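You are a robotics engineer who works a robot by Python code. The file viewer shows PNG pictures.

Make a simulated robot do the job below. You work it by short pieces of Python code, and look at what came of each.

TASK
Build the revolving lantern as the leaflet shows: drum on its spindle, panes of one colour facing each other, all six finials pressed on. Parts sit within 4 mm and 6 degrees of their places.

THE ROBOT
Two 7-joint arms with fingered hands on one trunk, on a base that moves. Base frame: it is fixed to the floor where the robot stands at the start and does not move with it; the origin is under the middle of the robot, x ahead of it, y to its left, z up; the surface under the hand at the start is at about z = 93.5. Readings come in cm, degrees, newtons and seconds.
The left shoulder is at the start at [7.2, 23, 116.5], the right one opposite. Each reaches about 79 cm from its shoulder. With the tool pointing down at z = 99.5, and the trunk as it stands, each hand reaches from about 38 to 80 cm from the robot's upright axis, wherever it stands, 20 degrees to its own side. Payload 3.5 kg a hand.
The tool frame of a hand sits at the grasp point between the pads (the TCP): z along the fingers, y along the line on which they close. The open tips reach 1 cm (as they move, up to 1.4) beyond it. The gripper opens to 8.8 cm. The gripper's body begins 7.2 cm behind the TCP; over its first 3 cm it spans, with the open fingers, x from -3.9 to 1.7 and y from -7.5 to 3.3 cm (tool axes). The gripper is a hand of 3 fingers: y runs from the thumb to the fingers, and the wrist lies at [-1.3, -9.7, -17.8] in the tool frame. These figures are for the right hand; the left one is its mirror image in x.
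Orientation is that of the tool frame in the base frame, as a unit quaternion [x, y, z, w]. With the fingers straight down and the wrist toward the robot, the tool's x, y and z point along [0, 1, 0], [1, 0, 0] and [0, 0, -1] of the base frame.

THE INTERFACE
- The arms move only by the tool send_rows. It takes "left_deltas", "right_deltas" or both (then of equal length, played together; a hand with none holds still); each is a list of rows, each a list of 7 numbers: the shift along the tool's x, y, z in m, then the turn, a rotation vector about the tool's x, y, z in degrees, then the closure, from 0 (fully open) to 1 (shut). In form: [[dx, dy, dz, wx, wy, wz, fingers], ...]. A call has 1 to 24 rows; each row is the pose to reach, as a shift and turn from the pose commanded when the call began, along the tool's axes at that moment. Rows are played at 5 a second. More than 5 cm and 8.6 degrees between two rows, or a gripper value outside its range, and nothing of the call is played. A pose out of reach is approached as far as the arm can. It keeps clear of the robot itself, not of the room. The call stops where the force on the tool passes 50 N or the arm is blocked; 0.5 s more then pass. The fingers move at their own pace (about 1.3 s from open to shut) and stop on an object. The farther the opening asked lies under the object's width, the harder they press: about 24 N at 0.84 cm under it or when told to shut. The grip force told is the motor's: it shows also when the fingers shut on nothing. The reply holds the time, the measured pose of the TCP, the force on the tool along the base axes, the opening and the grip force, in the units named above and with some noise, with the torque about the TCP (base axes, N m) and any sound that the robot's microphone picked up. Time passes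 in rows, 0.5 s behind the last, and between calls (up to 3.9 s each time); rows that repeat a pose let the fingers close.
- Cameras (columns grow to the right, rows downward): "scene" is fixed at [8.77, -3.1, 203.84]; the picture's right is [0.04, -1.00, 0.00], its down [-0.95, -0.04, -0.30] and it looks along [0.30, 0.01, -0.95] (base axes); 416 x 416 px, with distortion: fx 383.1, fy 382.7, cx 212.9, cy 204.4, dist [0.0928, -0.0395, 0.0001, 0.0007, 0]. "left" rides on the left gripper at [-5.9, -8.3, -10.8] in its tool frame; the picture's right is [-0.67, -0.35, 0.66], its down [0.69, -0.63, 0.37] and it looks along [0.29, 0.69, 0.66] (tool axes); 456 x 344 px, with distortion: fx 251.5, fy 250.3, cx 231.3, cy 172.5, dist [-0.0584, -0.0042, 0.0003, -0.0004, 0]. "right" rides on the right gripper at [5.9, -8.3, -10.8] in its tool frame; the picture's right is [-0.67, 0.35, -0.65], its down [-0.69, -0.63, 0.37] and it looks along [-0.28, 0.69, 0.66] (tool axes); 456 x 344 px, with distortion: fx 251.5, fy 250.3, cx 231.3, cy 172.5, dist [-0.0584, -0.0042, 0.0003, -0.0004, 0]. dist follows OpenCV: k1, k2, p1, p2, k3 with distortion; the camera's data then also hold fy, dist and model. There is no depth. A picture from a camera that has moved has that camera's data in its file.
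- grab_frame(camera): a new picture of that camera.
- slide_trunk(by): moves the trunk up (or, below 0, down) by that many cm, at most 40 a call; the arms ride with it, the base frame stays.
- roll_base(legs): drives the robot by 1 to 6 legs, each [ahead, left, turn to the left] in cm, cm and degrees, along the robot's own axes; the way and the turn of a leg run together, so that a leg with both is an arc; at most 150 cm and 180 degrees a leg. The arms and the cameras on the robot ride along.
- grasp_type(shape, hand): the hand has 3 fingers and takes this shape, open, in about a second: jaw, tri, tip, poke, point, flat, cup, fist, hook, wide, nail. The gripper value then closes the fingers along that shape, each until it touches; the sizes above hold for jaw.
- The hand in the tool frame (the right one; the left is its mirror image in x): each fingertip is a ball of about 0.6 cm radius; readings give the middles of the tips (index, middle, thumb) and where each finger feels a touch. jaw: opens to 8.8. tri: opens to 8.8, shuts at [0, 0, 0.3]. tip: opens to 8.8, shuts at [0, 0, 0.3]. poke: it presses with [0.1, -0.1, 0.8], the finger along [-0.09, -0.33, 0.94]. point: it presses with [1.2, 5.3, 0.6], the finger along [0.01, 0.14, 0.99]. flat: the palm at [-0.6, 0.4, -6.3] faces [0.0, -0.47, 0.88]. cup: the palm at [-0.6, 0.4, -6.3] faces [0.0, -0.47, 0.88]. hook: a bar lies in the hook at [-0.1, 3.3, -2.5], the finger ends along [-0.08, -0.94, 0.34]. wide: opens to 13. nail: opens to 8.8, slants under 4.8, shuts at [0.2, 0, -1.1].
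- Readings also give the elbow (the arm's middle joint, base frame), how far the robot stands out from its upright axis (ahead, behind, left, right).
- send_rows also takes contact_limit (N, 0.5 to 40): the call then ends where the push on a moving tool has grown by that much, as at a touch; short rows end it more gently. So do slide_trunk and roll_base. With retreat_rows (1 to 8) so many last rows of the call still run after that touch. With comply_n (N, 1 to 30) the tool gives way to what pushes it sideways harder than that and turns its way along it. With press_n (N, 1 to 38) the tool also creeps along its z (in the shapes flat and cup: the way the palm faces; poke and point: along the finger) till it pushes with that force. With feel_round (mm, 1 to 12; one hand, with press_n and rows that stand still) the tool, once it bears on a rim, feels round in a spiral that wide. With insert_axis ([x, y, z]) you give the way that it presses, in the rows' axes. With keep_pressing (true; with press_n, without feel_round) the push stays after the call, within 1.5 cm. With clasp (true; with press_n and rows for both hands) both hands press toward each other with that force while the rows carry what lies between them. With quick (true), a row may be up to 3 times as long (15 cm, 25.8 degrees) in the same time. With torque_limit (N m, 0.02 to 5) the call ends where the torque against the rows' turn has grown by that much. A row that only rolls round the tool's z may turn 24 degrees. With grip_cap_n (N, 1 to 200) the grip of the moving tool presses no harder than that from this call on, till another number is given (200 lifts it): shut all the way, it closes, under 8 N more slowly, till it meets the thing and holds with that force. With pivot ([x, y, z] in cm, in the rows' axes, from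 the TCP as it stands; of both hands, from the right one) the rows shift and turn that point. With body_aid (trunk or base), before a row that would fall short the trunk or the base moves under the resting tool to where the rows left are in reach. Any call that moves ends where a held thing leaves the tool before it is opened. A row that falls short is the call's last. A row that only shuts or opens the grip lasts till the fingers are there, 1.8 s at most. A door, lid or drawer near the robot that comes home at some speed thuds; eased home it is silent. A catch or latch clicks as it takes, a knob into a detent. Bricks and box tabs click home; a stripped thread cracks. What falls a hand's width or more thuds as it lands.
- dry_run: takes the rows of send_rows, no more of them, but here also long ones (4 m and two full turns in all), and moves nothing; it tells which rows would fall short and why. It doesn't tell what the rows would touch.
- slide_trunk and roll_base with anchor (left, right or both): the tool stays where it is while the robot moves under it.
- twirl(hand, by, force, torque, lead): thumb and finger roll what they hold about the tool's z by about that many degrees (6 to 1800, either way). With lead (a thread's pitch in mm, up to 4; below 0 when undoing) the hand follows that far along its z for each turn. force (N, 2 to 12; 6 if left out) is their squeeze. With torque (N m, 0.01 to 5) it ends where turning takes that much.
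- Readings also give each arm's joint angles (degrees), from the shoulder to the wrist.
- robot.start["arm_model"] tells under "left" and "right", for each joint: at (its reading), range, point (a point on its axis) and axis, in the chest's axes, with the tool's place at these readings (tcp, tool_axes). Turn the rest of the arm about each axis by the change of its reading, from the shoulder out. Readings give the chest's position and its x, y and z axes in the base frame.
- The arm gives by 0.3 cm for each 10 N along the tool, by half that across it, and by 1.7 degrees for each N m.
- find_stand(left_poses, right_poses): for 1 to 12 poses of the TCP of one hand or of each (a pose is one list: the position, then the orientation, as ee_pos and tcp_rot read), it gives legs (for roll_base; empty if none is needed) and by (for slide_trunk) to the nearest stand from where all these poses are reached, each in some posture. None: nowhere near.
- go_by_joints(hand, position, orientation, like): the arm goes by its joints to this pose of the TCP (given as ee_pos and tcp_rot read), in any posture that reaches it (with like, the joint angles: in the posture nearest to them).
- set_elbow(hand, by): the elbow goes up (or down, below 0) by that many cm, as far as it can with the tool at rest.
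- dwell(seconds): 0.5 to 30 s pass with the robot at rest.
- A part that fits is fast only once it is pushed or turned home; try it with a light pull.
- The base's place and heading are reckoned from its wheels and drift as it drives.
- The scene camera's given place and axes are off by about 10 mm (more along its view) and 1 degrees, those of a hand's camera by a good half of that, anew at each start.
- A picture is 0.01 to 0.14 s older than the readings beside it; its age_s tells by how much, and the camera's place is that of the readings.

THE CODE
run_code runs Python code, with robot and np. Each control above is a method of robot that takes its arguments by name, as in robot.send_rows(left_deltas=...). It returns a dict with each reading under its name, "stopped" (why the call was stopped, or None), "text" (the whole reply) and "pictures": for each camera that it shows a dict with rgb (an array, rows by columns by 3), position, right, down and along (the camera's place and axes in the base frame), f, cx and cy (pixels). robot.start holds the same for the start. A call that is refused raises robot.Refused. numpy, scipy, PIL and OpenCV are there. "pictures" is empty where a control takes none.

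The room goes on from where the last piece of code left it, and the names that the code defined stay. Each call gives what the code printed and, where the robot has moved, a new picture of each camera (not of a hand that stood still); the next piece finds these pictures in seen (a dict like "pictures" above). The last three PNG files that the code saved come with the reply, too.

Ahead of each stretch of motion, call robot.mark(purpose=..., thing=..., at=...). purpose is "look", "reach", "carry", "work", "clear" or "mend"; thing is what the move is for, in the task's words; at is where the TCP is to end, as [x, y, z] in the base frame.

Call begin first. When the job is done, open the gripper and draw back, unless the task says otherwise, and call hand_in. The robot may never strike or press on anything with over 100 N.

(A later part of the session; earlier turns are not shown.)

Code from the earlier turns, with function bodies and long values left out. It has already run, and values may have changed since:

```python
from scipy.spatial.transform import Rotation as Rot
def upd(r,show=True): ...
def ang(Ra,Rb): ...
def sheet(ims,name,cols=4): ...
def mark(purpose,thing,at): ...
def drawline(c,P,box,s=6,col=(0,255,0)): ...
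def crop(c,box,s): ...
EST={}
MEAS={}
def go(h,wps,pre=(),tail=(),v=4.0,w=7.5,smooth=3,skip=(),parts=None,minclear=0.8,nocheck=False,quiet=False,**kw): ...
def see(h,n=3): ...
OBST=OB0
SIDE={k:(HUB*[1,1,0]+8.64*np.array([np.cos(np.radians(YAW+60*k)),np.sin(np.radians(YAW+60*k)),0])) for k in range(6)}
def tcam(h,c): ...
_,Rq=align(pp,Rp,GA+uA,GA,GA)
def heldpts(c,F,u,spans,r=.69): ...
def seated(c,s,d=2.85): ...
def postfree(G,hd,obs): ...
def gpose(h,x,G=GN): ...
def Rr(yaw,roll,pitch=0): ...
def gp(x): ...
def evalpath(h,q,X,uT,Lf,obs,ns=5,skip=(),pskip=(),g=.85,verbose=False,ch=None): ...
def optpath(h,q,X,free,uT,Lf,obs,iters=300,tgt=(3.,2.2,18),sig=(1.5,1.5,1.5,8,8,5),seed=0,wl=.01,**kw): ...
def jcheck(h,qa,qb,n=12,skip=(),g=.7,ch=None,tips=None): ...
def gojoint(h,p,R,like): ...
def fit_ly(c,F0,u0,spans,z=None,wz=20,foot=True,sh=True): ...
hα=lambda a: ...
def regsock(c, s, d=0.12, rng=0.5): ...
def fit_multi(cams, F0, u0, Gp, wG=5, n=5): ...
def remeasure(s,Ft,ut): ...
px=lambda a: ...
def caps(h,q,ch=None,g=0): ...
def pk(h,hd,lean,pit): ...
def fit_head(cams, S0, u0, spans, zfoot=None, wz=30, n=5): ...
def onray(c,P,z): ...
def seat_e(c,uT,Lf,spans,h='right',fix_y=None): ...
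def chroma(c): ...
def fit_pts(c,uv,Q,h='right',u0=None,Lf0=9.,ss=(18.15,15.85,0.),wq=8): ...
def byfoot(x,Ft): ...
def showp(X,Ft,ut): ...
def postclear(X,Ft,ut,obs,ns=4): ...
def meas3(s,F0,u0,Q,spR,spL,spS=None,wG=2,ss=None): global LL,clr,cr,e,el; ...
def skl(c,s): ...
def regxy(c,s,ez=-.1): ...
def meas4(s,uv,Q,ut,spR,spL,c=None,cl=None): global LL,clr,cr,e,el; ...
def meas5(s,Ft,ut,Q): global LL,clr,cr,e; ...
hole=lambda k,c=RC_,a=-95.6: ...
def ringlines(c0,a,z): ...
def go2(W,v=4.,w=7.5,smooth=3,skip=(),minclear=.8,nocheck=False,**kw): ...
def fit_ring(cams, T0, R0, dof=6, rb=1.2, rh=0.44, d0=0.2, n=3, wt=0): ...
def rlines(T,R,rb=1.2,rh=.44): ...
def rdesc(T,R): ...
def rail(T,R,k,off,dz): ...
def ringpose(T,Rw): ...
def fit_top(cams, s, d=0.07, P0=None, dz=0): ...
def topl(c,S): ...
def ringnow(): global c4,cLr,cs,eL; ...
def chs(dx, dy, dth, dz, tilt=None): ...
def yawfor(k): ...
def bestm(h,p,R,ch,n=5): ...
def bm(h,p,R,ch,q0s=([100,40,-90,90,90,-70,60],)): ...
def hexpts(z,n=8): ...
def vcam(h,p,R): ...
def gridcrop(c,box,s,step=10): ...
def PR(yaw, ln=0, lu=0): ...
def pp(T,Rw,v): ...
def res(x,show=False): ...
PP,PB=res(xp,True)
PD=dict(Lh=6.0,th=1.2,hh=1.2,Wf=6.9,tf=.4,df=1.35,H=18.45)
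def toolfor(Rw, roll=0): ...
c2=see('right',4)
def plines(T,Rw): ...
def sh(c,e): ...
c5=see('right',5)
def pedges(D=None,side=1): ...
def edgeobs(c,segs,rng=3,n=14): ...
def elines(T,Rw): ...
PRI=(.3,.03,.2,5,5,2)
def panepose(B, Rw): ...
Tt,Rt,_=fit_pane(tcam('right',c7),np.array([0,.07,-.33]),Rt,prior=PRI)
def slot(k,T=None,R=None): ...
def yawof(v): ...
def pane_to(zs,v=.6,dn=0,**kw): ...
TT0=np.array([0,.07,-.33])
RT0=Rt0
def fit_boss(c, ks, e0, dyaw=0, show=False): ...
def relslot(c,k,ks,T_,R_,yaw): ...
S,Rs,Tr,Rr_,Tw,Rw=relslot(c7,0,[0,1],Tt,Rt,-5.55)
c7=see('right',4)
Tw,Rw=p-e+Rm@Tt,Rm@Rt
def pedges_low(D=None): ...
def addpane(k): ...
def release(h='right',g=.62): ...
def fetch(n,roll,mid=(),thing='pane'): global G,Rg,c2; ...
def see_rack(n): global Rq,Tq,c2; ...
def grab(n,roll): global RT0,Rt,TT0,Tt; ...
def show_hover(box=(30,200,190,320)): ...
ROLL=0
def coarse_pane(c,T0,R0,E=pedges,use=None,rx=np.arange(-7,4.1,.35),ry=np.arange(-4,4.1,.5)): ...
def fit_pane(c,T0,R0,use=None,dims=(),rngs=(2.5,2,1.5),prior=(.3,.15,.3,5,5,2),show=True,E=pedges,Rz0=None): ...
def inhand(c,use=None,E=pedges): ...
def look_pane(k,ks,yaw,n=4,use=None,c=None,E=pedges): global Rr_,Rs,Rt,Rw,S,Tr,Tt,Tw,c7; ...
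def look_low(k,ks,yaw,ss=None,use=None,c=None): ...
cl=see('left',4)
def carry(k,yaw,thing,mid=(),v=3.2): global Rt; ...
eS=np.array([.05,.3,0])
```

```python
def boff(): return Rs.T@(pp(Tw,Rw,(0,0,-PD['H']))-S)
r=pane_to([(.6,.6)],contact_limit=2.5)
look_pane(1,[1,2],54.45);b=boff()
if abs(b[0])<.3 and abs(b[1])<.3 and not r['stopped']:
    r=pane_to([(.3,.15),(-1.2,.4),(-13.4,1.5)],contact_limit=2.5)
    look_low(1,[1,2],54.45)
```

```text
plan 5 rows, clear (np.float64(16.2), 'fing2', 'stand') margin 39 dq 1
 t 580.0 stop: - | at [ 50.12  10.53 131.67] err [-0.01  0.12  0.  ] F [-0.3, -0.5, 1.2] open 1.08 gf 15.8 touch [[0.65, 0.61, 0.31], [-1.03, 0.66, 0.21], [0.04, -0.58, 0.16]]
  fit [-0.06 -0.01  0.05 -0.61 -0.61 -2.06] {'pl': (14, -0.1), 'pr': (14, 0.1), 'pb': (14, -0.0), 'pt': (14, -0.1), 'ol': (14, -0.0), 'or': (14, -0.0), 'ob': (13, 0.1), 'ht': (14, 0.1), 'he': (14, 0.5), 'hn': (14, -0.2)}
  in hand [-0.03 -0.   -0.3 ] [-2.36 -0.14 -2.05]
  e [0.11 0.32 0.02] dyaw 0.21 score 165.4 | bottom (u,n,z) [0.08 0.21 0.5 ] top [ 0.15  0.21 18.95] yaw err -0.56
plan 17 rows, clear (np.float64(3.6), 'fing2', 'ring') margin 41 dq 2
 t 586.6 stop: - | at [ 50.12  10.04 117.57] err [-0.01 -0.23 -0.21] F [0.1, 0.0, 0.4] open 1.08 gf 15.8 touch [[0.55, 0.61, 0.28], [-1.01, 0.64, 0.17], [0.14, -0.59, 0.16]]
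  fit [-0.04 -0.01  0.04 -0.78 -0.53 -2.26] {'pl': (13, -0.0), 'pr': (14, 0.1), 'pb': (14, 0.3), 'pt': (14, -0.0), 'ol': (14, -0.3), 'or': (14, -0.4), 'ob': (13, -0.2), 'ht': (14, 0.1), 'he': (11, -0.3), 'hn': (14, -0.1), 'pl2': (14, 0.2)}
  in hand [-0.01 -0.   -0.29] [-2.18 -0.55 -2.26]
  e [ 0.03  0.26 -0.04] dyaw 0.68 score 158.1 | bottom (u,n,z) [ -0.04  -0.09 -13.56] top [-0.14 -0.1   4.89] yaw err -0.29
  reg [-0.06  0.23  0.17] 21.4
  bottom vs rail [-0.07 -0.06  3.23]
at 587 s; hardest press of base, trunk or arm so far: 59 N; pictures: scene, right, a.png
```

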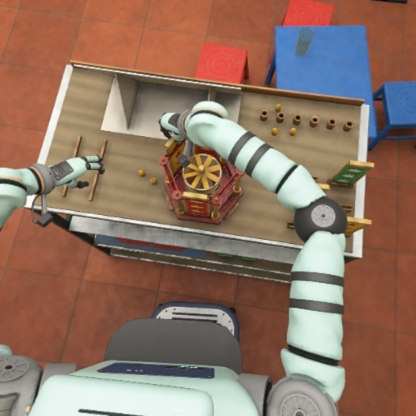

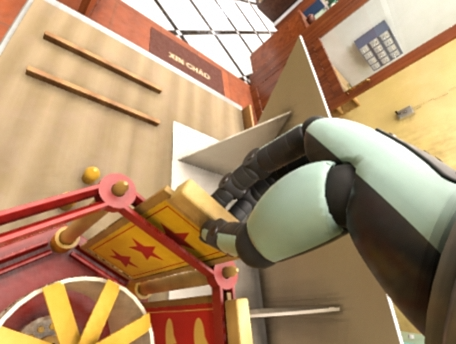

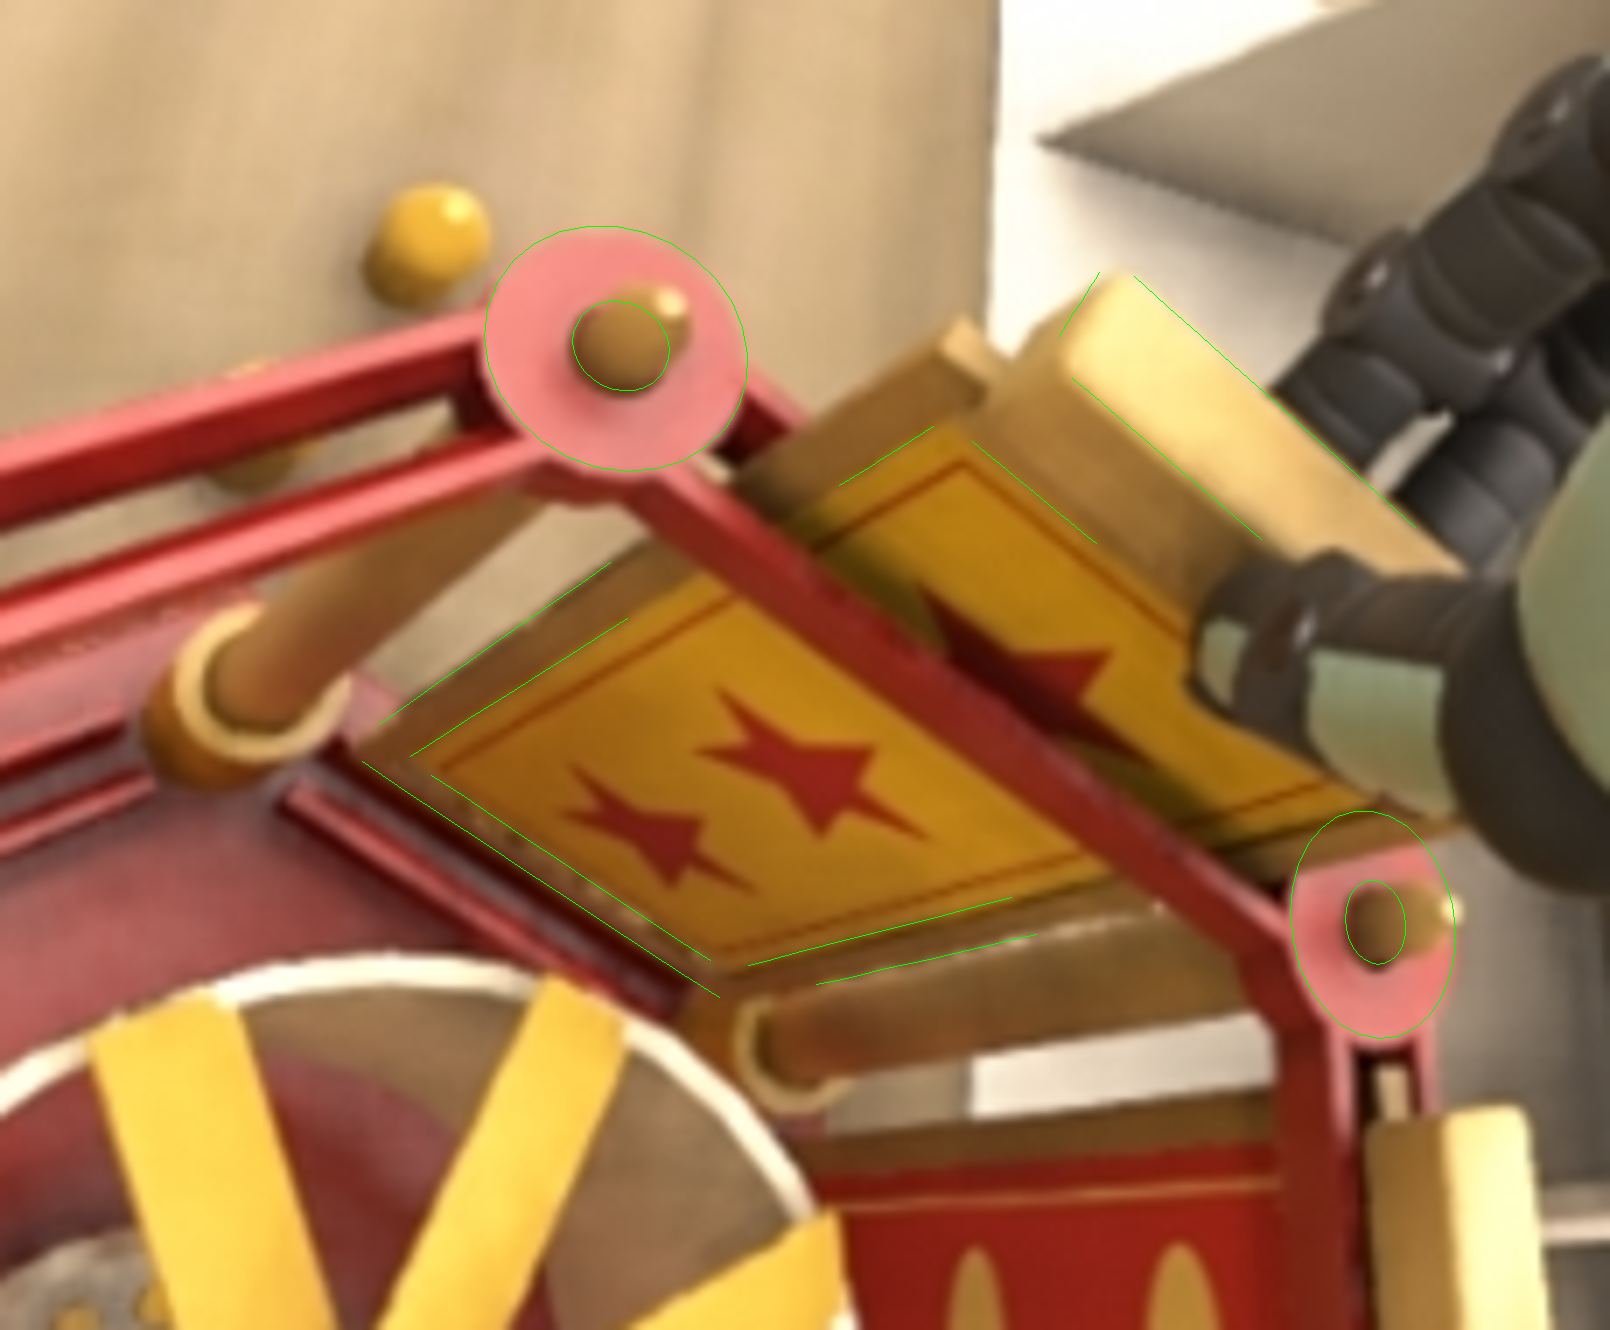

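```python
def seat(k,ks,yaw):
    global c7
    r=pane_to([(-14,.3),(-16.4,.5),(-17.4,.25)],contact_limit=2.5,skip=('stand','ring'))
    c7=see('right',4);relslot(c7,k,ks,Tt,Rt,yaw);crop(c7,(30,140,260,330),6).save('a.png')
    cl=see('left',4);crop(cl,(190,0,456,210),5).save('b.png');return r
r=seat(1,[1,2],54.45)
```

```text
plan 13 rows, clear (np.float64(3.7), 'fing2', 'q1') margin 50 dq 2
 t 589.7 stop: stopped in row 13 (right hand): the force on the tool changed by as much as | at [ 50.13  10.52 114.24] err [0.07 0.32 0.51] F [0.0, -0.9, 0.7] open 1.08 gf 16.3 touch [[0.54, 0.61, 0.29], [-1.0, 0.6, 0.21], [0.03, -0.6, 0.19]]
  e [0.22 0.49 0.08] dyaw 0.66 score 172.1 | bottom (u,n,z) [  0.23   0.03 -17.01] top [0.14 0.01 1.44] yaw err 0.18
at 590 s; hardest press of base, trunk or arm so far: 59 N; pictures: scene, right, a.png, b.png
```

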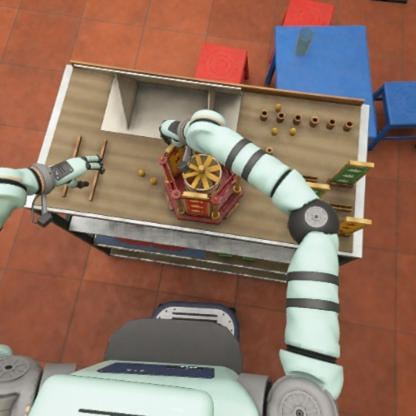

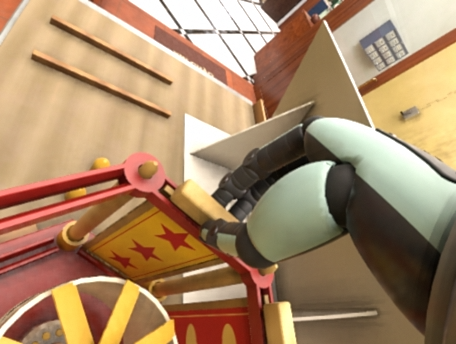

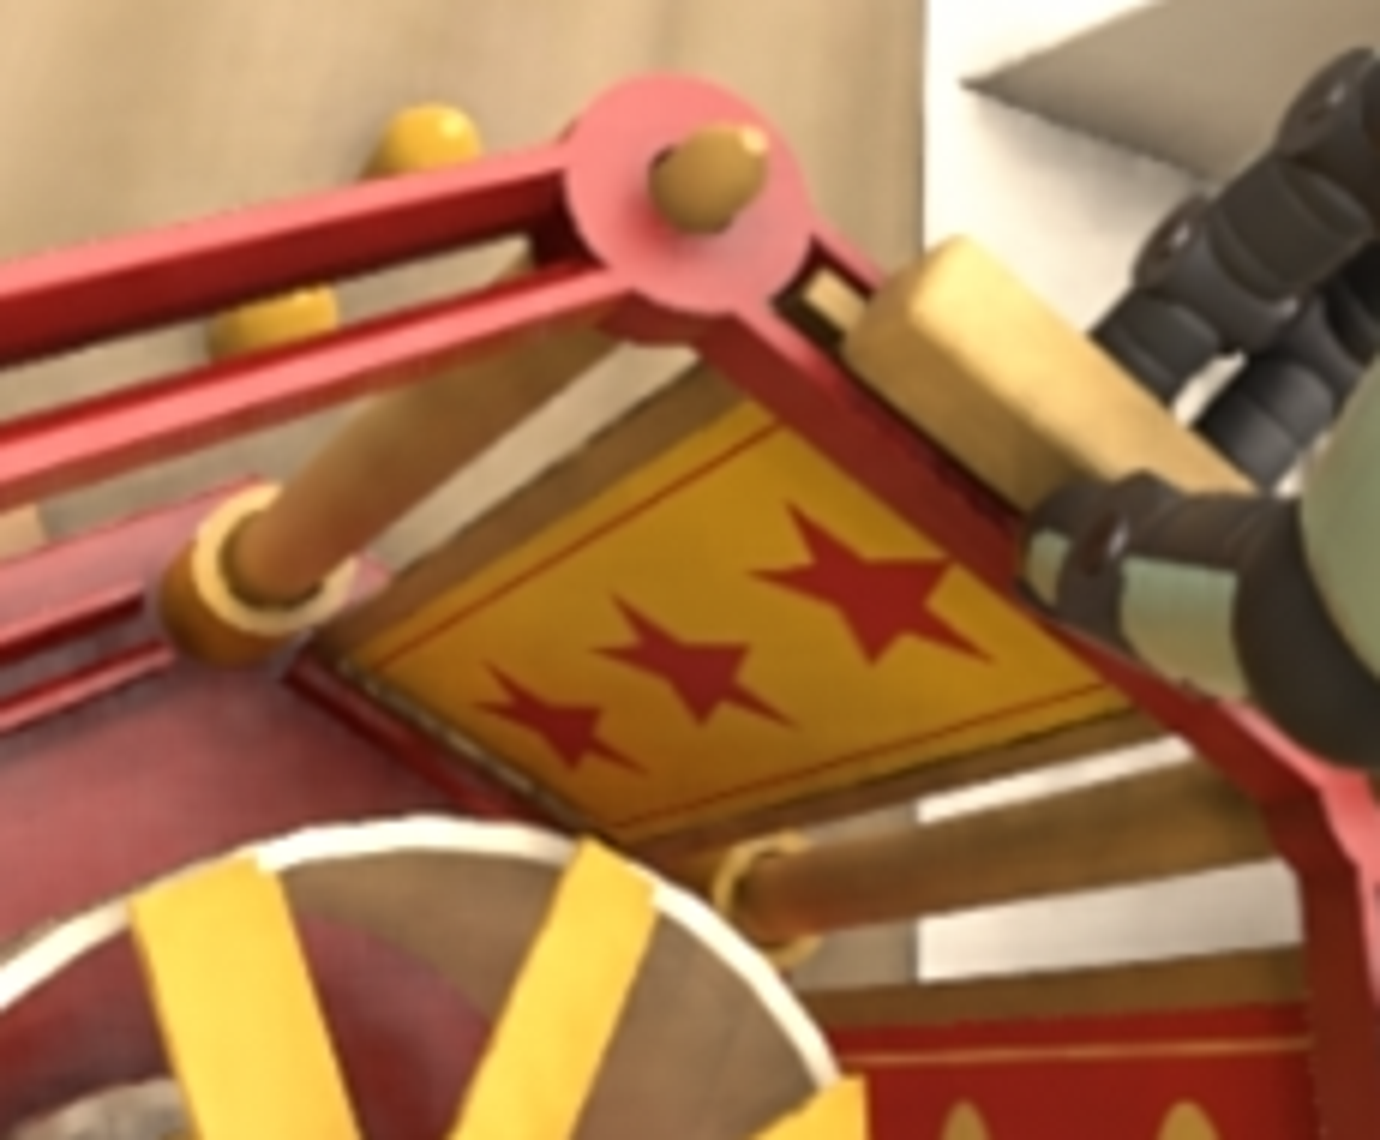

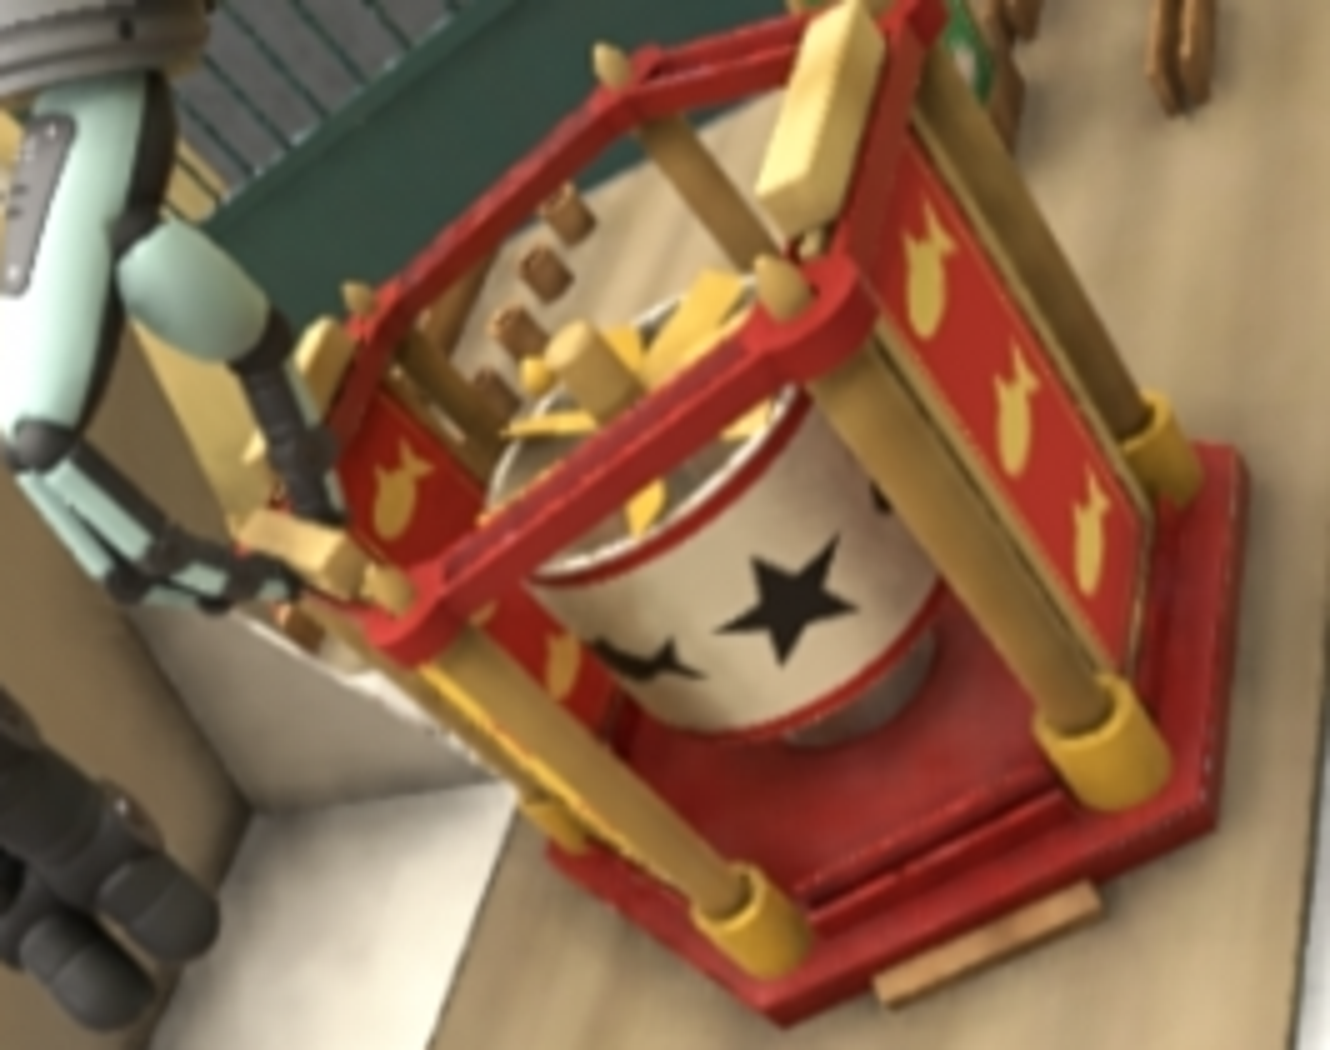

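```python
mark('clear','yellow pane',EST['right'][0]+[0,0,3]);release();addpane(1)
fetch('Y2',0,thing='yellow pane')
```

```text
t 591.2 stop: - | at [ 50.2   10.33 114.18] err [ 0.07 -0.19 -0.11] F [0.3, -0.4, 0.3] open 3.25 gf 0.0 touch None
plan 22 rows, clear (np.float64(2.0), 'fing2', 'q5') margin 21 dq 9
 t 596.5 stop: - | at [ 32.51 -35.76 112.52] err [-0.15 -0.06 -0.07] F [0.6, 0.2, -0.2] open 3.24 gf 0.1 touch None
[69.0, 105.5, -91.3, 122.4, 61.6, -39.8, 74.7]
  fit [-0.16  0.07 -0.01  0.24  0.24  0.4 ] {'pl': (13, 0.1), 'pt': (14, 0.0), 'ol': (14, 0.2), 'or': (12, -0.1), 'ht': (14, -0.1), 'he': (11, -0.2), 'hn': (14, 0.1)}
  e [-0.14  0.03 -0.01] top in tool [-0.08  0.14 -0.35] rot [0.2 0.2 0.4]
at 597 s; hardest press of base, trunk or arm so far: 59 N; pictures: scene, right, a.png
```

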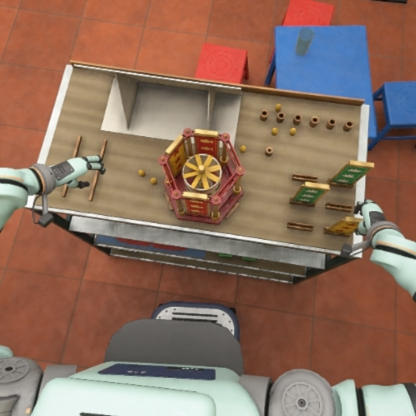

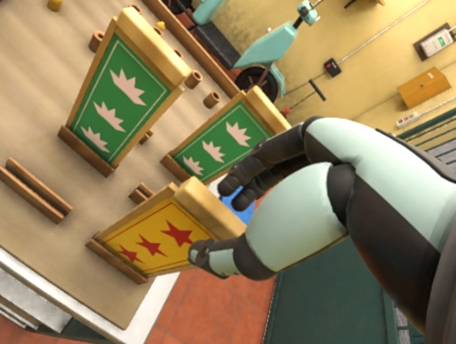

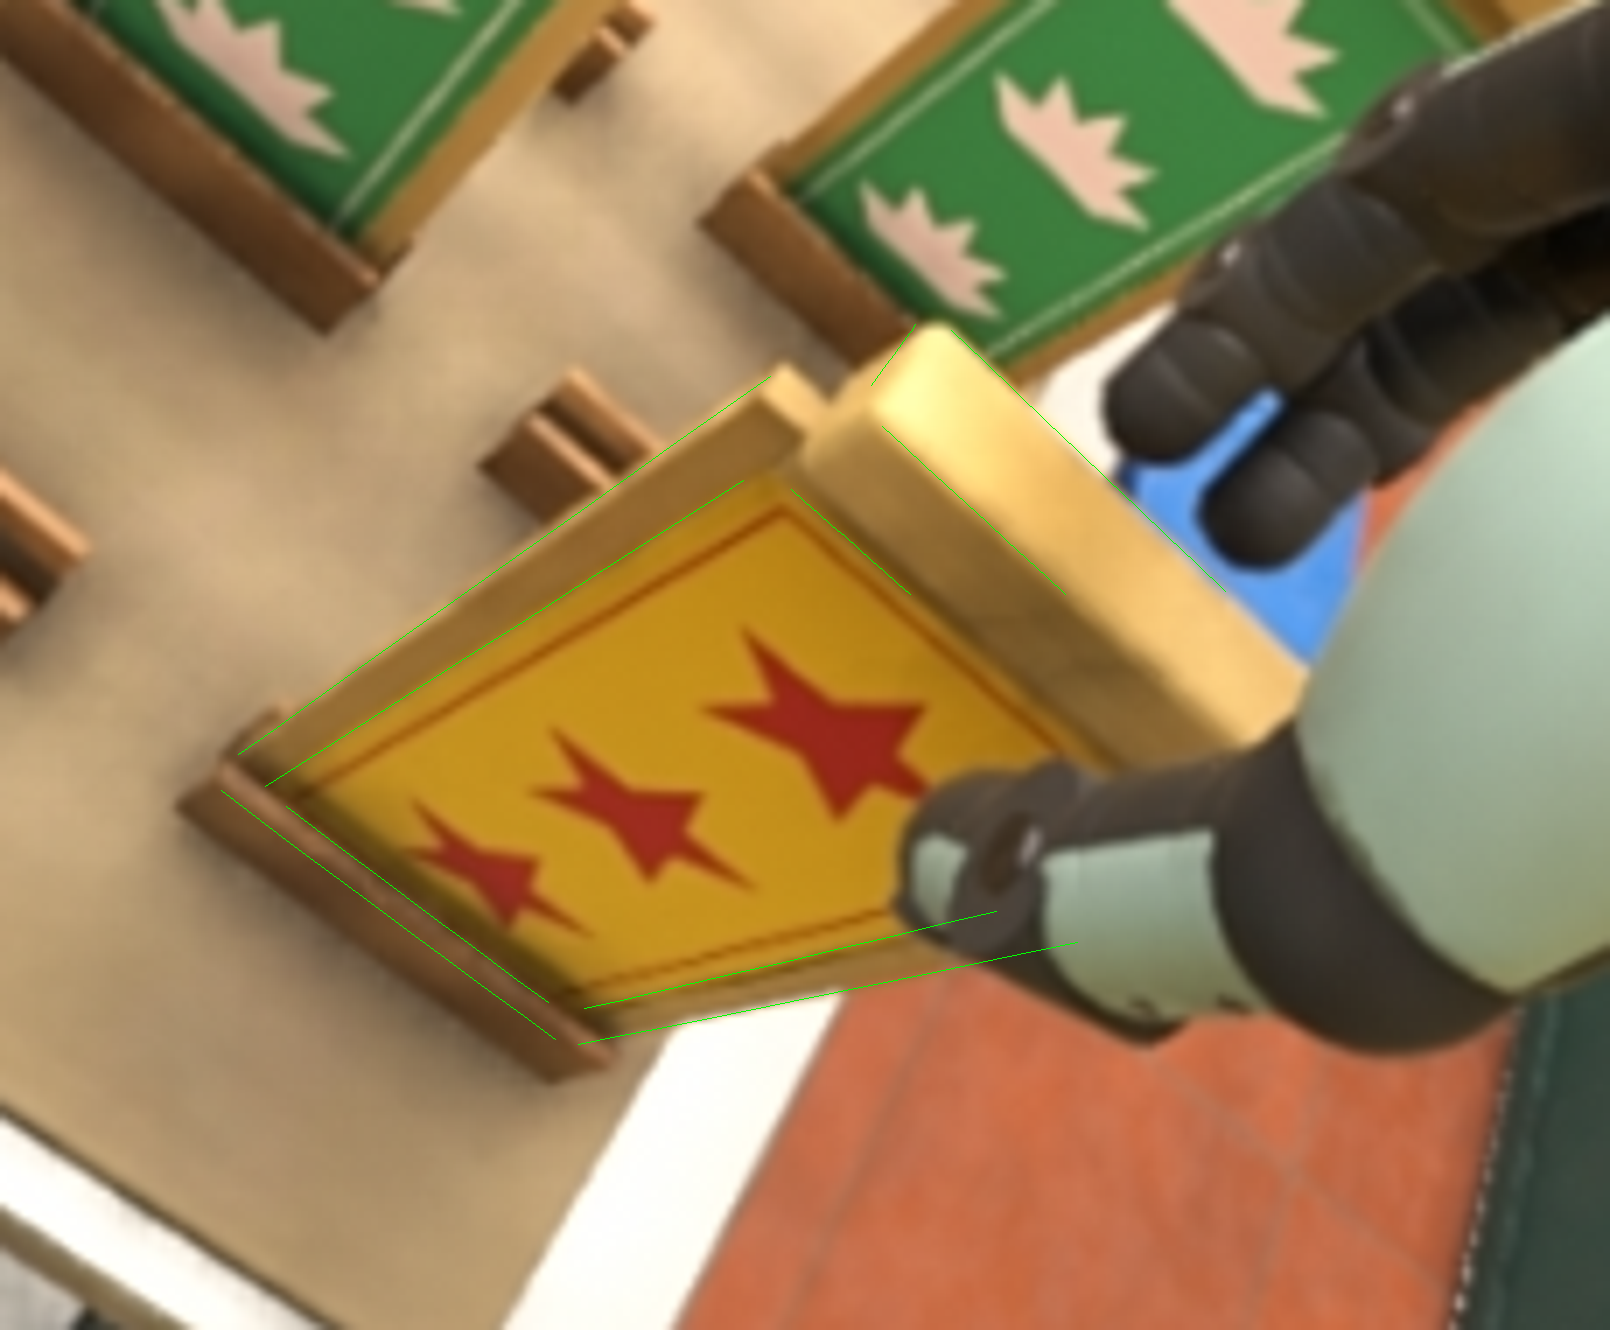

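```python
def grab(n,roll):
    global TT0,RT0,Rt,Tt
    p,Rm=MEAS['right'];EST['right']=(p,Rm);R=toolfor(Rq,roll);Gc=Tq-.3*Rq[:,2]+.08*Rq[:,1]
    if ang(R,Rm)<1.2: R=Rm
    d=Rq.T@(Gc-p)
    if abs(d[0])<.3 and -.3<d[1]<.25 and abs(d[2])<.13: Gc=p
    r=go('right',[(Gc,R,.75)],tail=(1.,1.,1.),smooth=1,nocheck=True,grip_cap_n=16)
    if r['right_grip_force']<12: r=upd(robot.dwell(seconds=.5))
    assert .75<r['right_opening']<1.5 and len(r['right_touch'])>=3 and r['right_grip_force']>12
    RT0=toolfor(np.eye(3),roll).T;Rt=RT0.copy();TT0=RT0@np.array([0,.0,.32]);Tt=TT0.copy();OBST.pop(n)
grab('Y2',0)
r=carry(4,54.45,'yellow pane')
look_pane(4,[3,4],54.45)
```

```text
t 598.5 stop: - | at [ 32.56 -35.77 112.53] err [ 0.05 -0.01  0.01] F [0.9, 0.5, 0.1] open 0.58 gf 16.1 touch [[0.48, 0.59, 0.37], [-0.9, 0.53, 0.39], [0.01, -0.6, 0.2]]
Traceback (most recent call last):
  File "code340", line 11, in <module>
    grab('Y2',0)
    ~~~~^^^^^^^^
  File "code340", line 9, in grab
    assert .75<r['right_opening']<1.5 and len(r['right_touch'])>=3 and r['right_grip_force']>12
           ^^^^^^^^^^^^^^^^^^^^^^^^^^^^^^^^^^^^^^^^^^^^^^^^^^^^^^^^^^^^^^^^^^^^^^^^^^^^^^^^^^^^
AssertionError
at 599 s; hardest press of base, trunk or arm so far: 59 N; pictures: scene, right
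```

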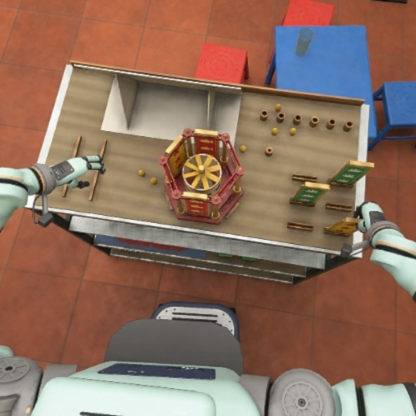

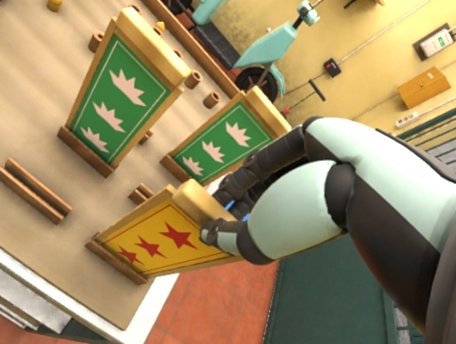

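```python
r=upd(robot.dwell(seconds=.5));print(r['right_opening'],r['right_grip_force'],r['right_fingertips'],r['right_touch'],r['right_force'])
RT0=toolfor(np.eye(3),0).T;Rt=RT0.copy();TT0=RT0@np.array([0,.0,.32]);Tt=TT0.copy()
c3=see('right',4);T_,R_,_=fit_pane(tcam('right',c3),TT0,RT0,use=['pl','pt','ol','or','ht','he','hn'],prior=PRI,rngs=(4,3,2,1.5));print(T_,Rot.from_matrix(RT0.T@R_).as_rotvec(degrees=True))
sheet([drawline(tcam('right',c3),elines(T_,R_),(150,160,260,260),8),crop(c5,(150,160,260,260),8)],'a.png',2)
```

```text
0.57 15.8 [[0.47, 0.93, 0.27], [-0.95, 0.79, 0.35], [0.01, -1.05, 0.22]] [[0.52, 0.63, 0.32], [-0.93, 0.64, 0.41], [0.02, -0.54, 0.25]] [1.3, 0.1, -0.8]
  fit [-0.08 -0.01 -0.04  0.19  0.32  0.27] {'pl': (13, -0.0), 'pt': (14, 0.0), 'ol': (13, 0.4), 'or': (13, 0.0), 'ht': (14, 0.0), 'he': (12, -0.1), 'hn': (14, -0.1)}
[-0.08 -0.01 -0.28] [0.19 0.32 0.27]
at 599 s; hardest press of base, trunk or arm so far: 59 N; pictures: scene, a.png
```

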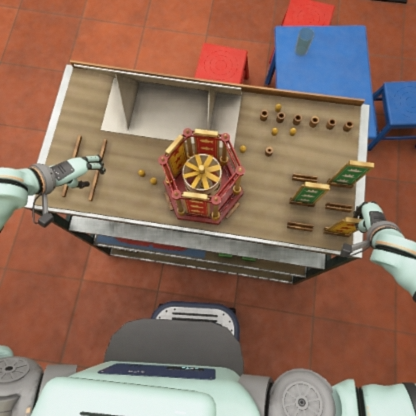

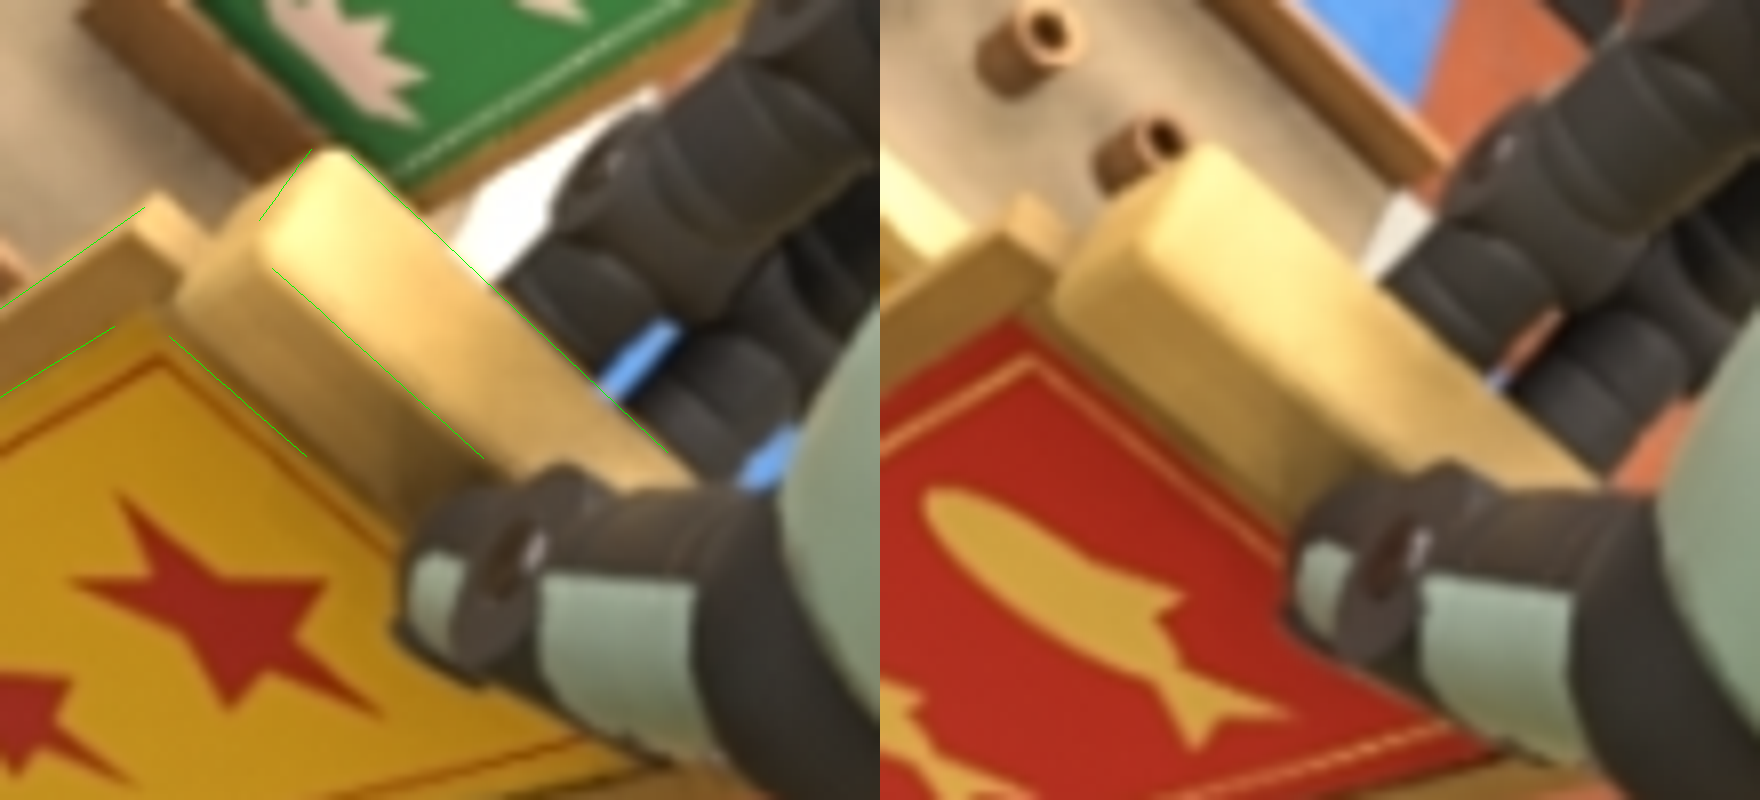

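```python
OBST.pop('Y2')
r=carry(4,54.45,'yellow pane')
look_pane(4,[3,4],54.45)
```

```text
plan 26 rows, clear (np.float64(7.4), 'fing', 'G1') margin 21 dq 8
 t 605.7 stop: - | at [ 40.24  -3.8  132.74] err [ 0.16  0.   -0.29] F [0.5, -0.3, -0.7] open 0.63 gf 15.9 touch [[0.62, 0.56, 0.28], [-0.81, 0.59, 0.28], [-0.04, -0.54, 0.27]]
[96.6, 64.3, -71.3, 98.9, 125.6, -69.1, 22.0]
  fit [-0.07 -0.01  0.    0.14 -0.31  1.19] {'pl': (14, -0.0), 'pr': (14, 0.0), 'pb': (14, 0.1), 'pt': (14, 0.0), 'ol': (14, -0.2), 'or': (13, 0.0), 'ob': (14, -0.1), 'ht': (14, 0.1), 'he': (11, -0.1), 'hn': (14, -0.1)}
  in hand [-0.07  0.   -0.33] [-3.36  0.23  1.2 ]
  e [0.18 0.22 0.09] dyaw 0.47 score 133.4 | bottom (u,n,z) [-0.11 -0.24  1.53] top [-0.07  0.17 19.98] yaw err -1.93
at 606 s; hardest press of base, trunk or arm so far: 59 N; pictures: scene, right, a.png
```

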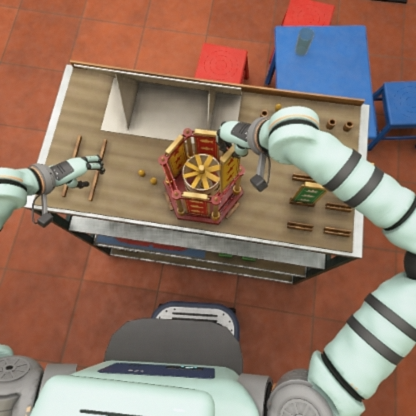

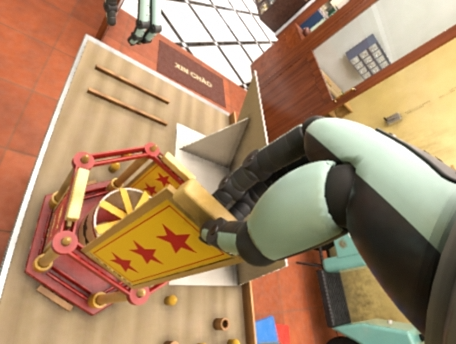

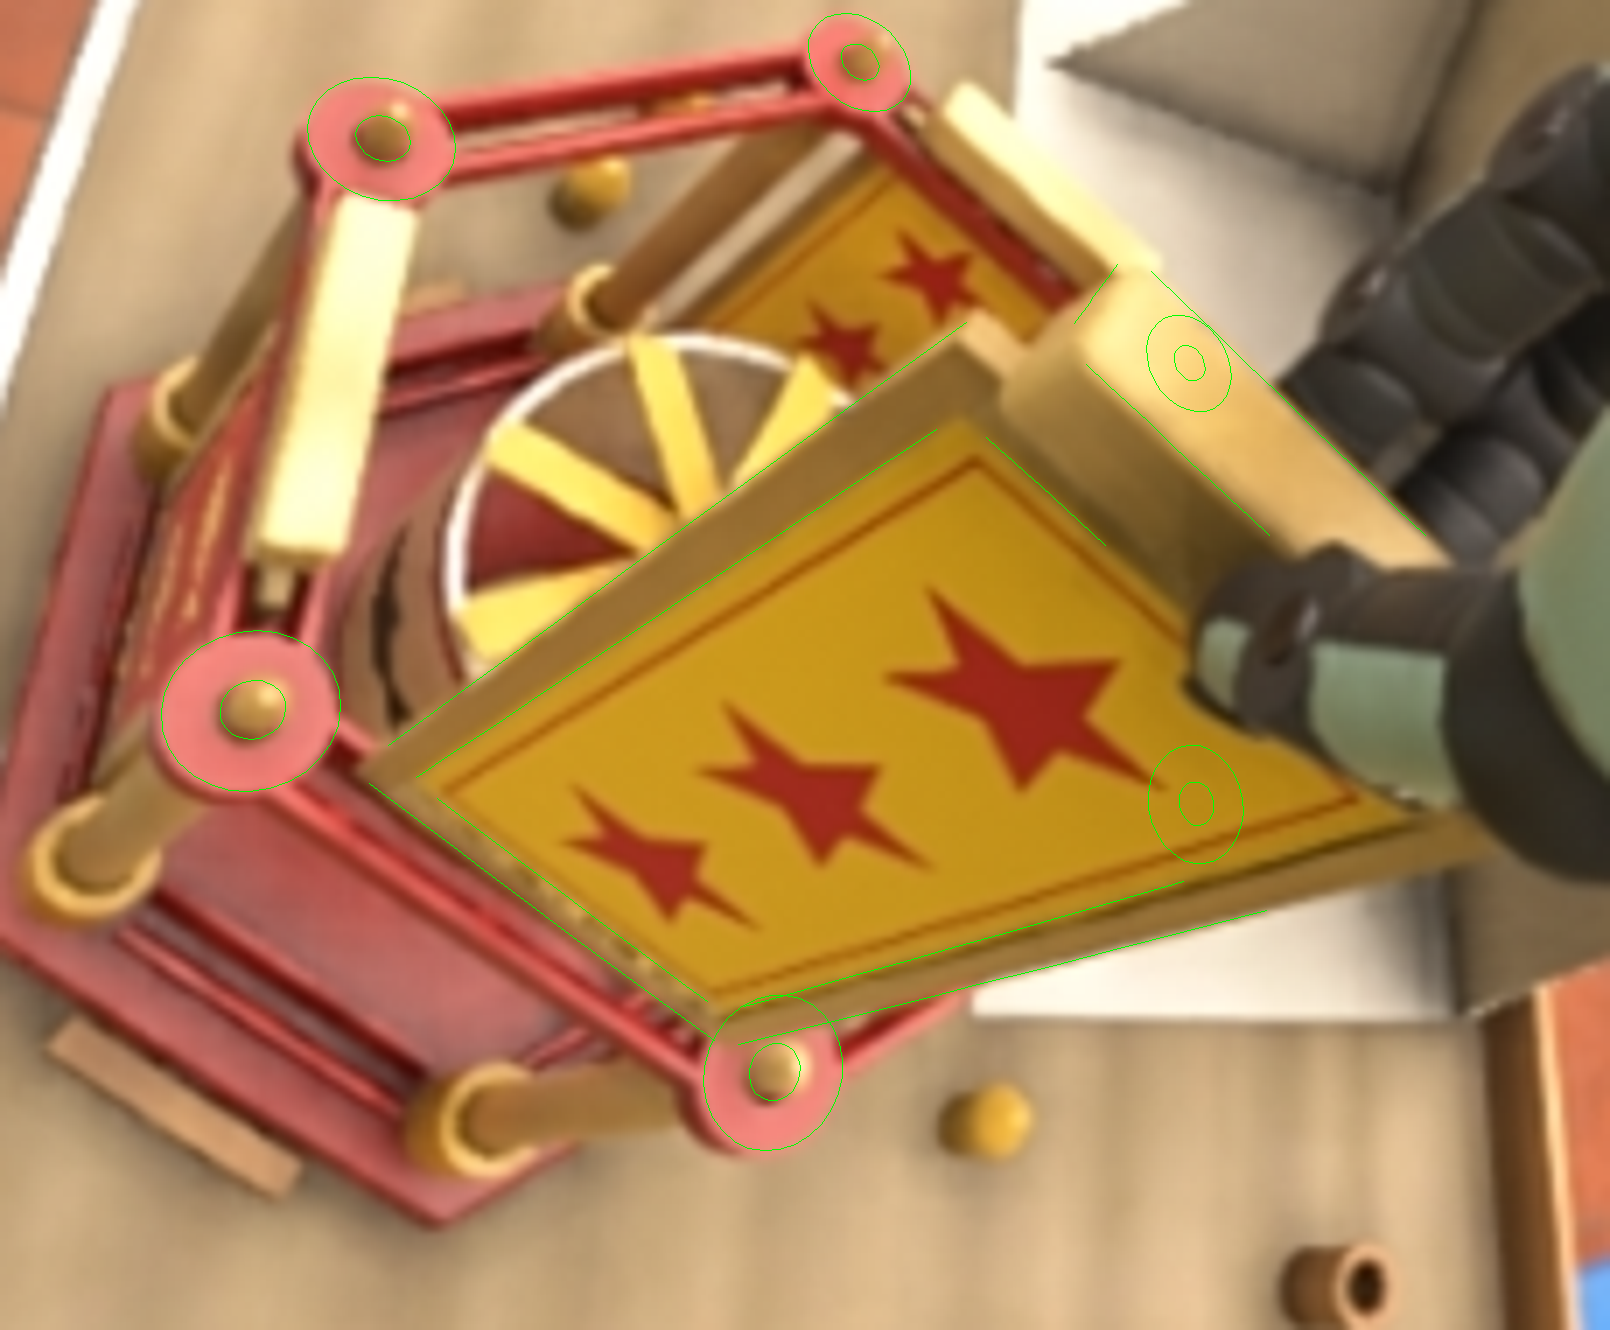

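```python
r=pane_to([(.6,.35)],contact_limit=2.5)
look_pane(4,[3,4,5],54.45);b=boff()
if abs(b[0])<.3 and abs(b[1])<.3 and not r['stopped']:
    r=pane_to([(.3,.15),(-1.2,.4),(-13.4,1.5)],contact_limit=2.5)
    look_low(4,[4,5],54.45)
```

```text
plan 5 rows, clear (np.float64(16.9), 'fing2', 'q5') margin 39 dq 1
 t 607.1 stop: - | at [ 40.13  -3.94 131.79] err [ 0.04 -0.04 -0.02] F [-0.9, -0.2, 0.0] open 0.63 gf 15.7 touch [[0.59, 0.55, 0.29], [-0.89, 0.57, 0.38], [0.07, -0.67, 0.19]]
  fit [-0.05 -0.    0.    0.1  -0.39  1.06] {'pl': (14, 0.0), 'pr': (14, 0.0), 'pb': (14, 0.1), 'pt': (14, 0.0), 'ol': (14, -0.1), 'or': (13, -0.1), 'ob': (13, -0.5), 'ht': (14, 0.0), 'he': (12, -0.1), 'hn': (14, -0.1)}
  in hand [-0.07 -0.02 -0.37] [-3.39  0.14  1.07]
  e [0.18 0.24 0.02] dyaw 0.21 score 143.2 | bottom (u,n,z) [-0.03 -0.2   0.7 ] top [-0.06 -0.06 19.14] yaw err 0.58
plan 17 rows, clear (np.float64(3.5), 'fing2', 'ring') margin 39 dq 2
 t 613.8 stop: - | at [ 40.03  -3.72 117.88] err [-0.1   0.12  0.18] F [0.0, -0.9, 0.4] open 0.61 gf 16.2 touch [[0.47, 0.51, 0.31], [-0.87, 0.52, 0.25], [0.1, -0.57, 0.29]]
  fit [ 0.02 -0.02 -0.03  0.16  0.12  1.86] {'pl': (14, -0.1), 'pr': (14, 0.1), 'pb': (14, 0.1), 'pt': (14, -0.2), 'ol': (14, -0.6), 'or': (14, 0.2), 'ob': (14, -0.2), 'ht': (14, 0.1), 'he': (14, 0.4), 'hn': (14, -0.1), 'pl2': (14, -0.5)}
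  in hand [-0.17 -0.03 -0.26] [-1.95 -0.35  1.86]
  e [0.14 0.5  0.06] dyaw 0.29 score 195.2 | bottom (u,n,z) [  0.05   0.42 -13.37] top [-0.14 -0.14  5.07] yaw err -0.74
  reg [0.02 0.22 0.06] 26.1
  bottom vs rail [0.13 0.64 3.63]
at 614 s; hardest press of base, trunk or arm so far: 59 N; pictures: scene, right, a.png
```

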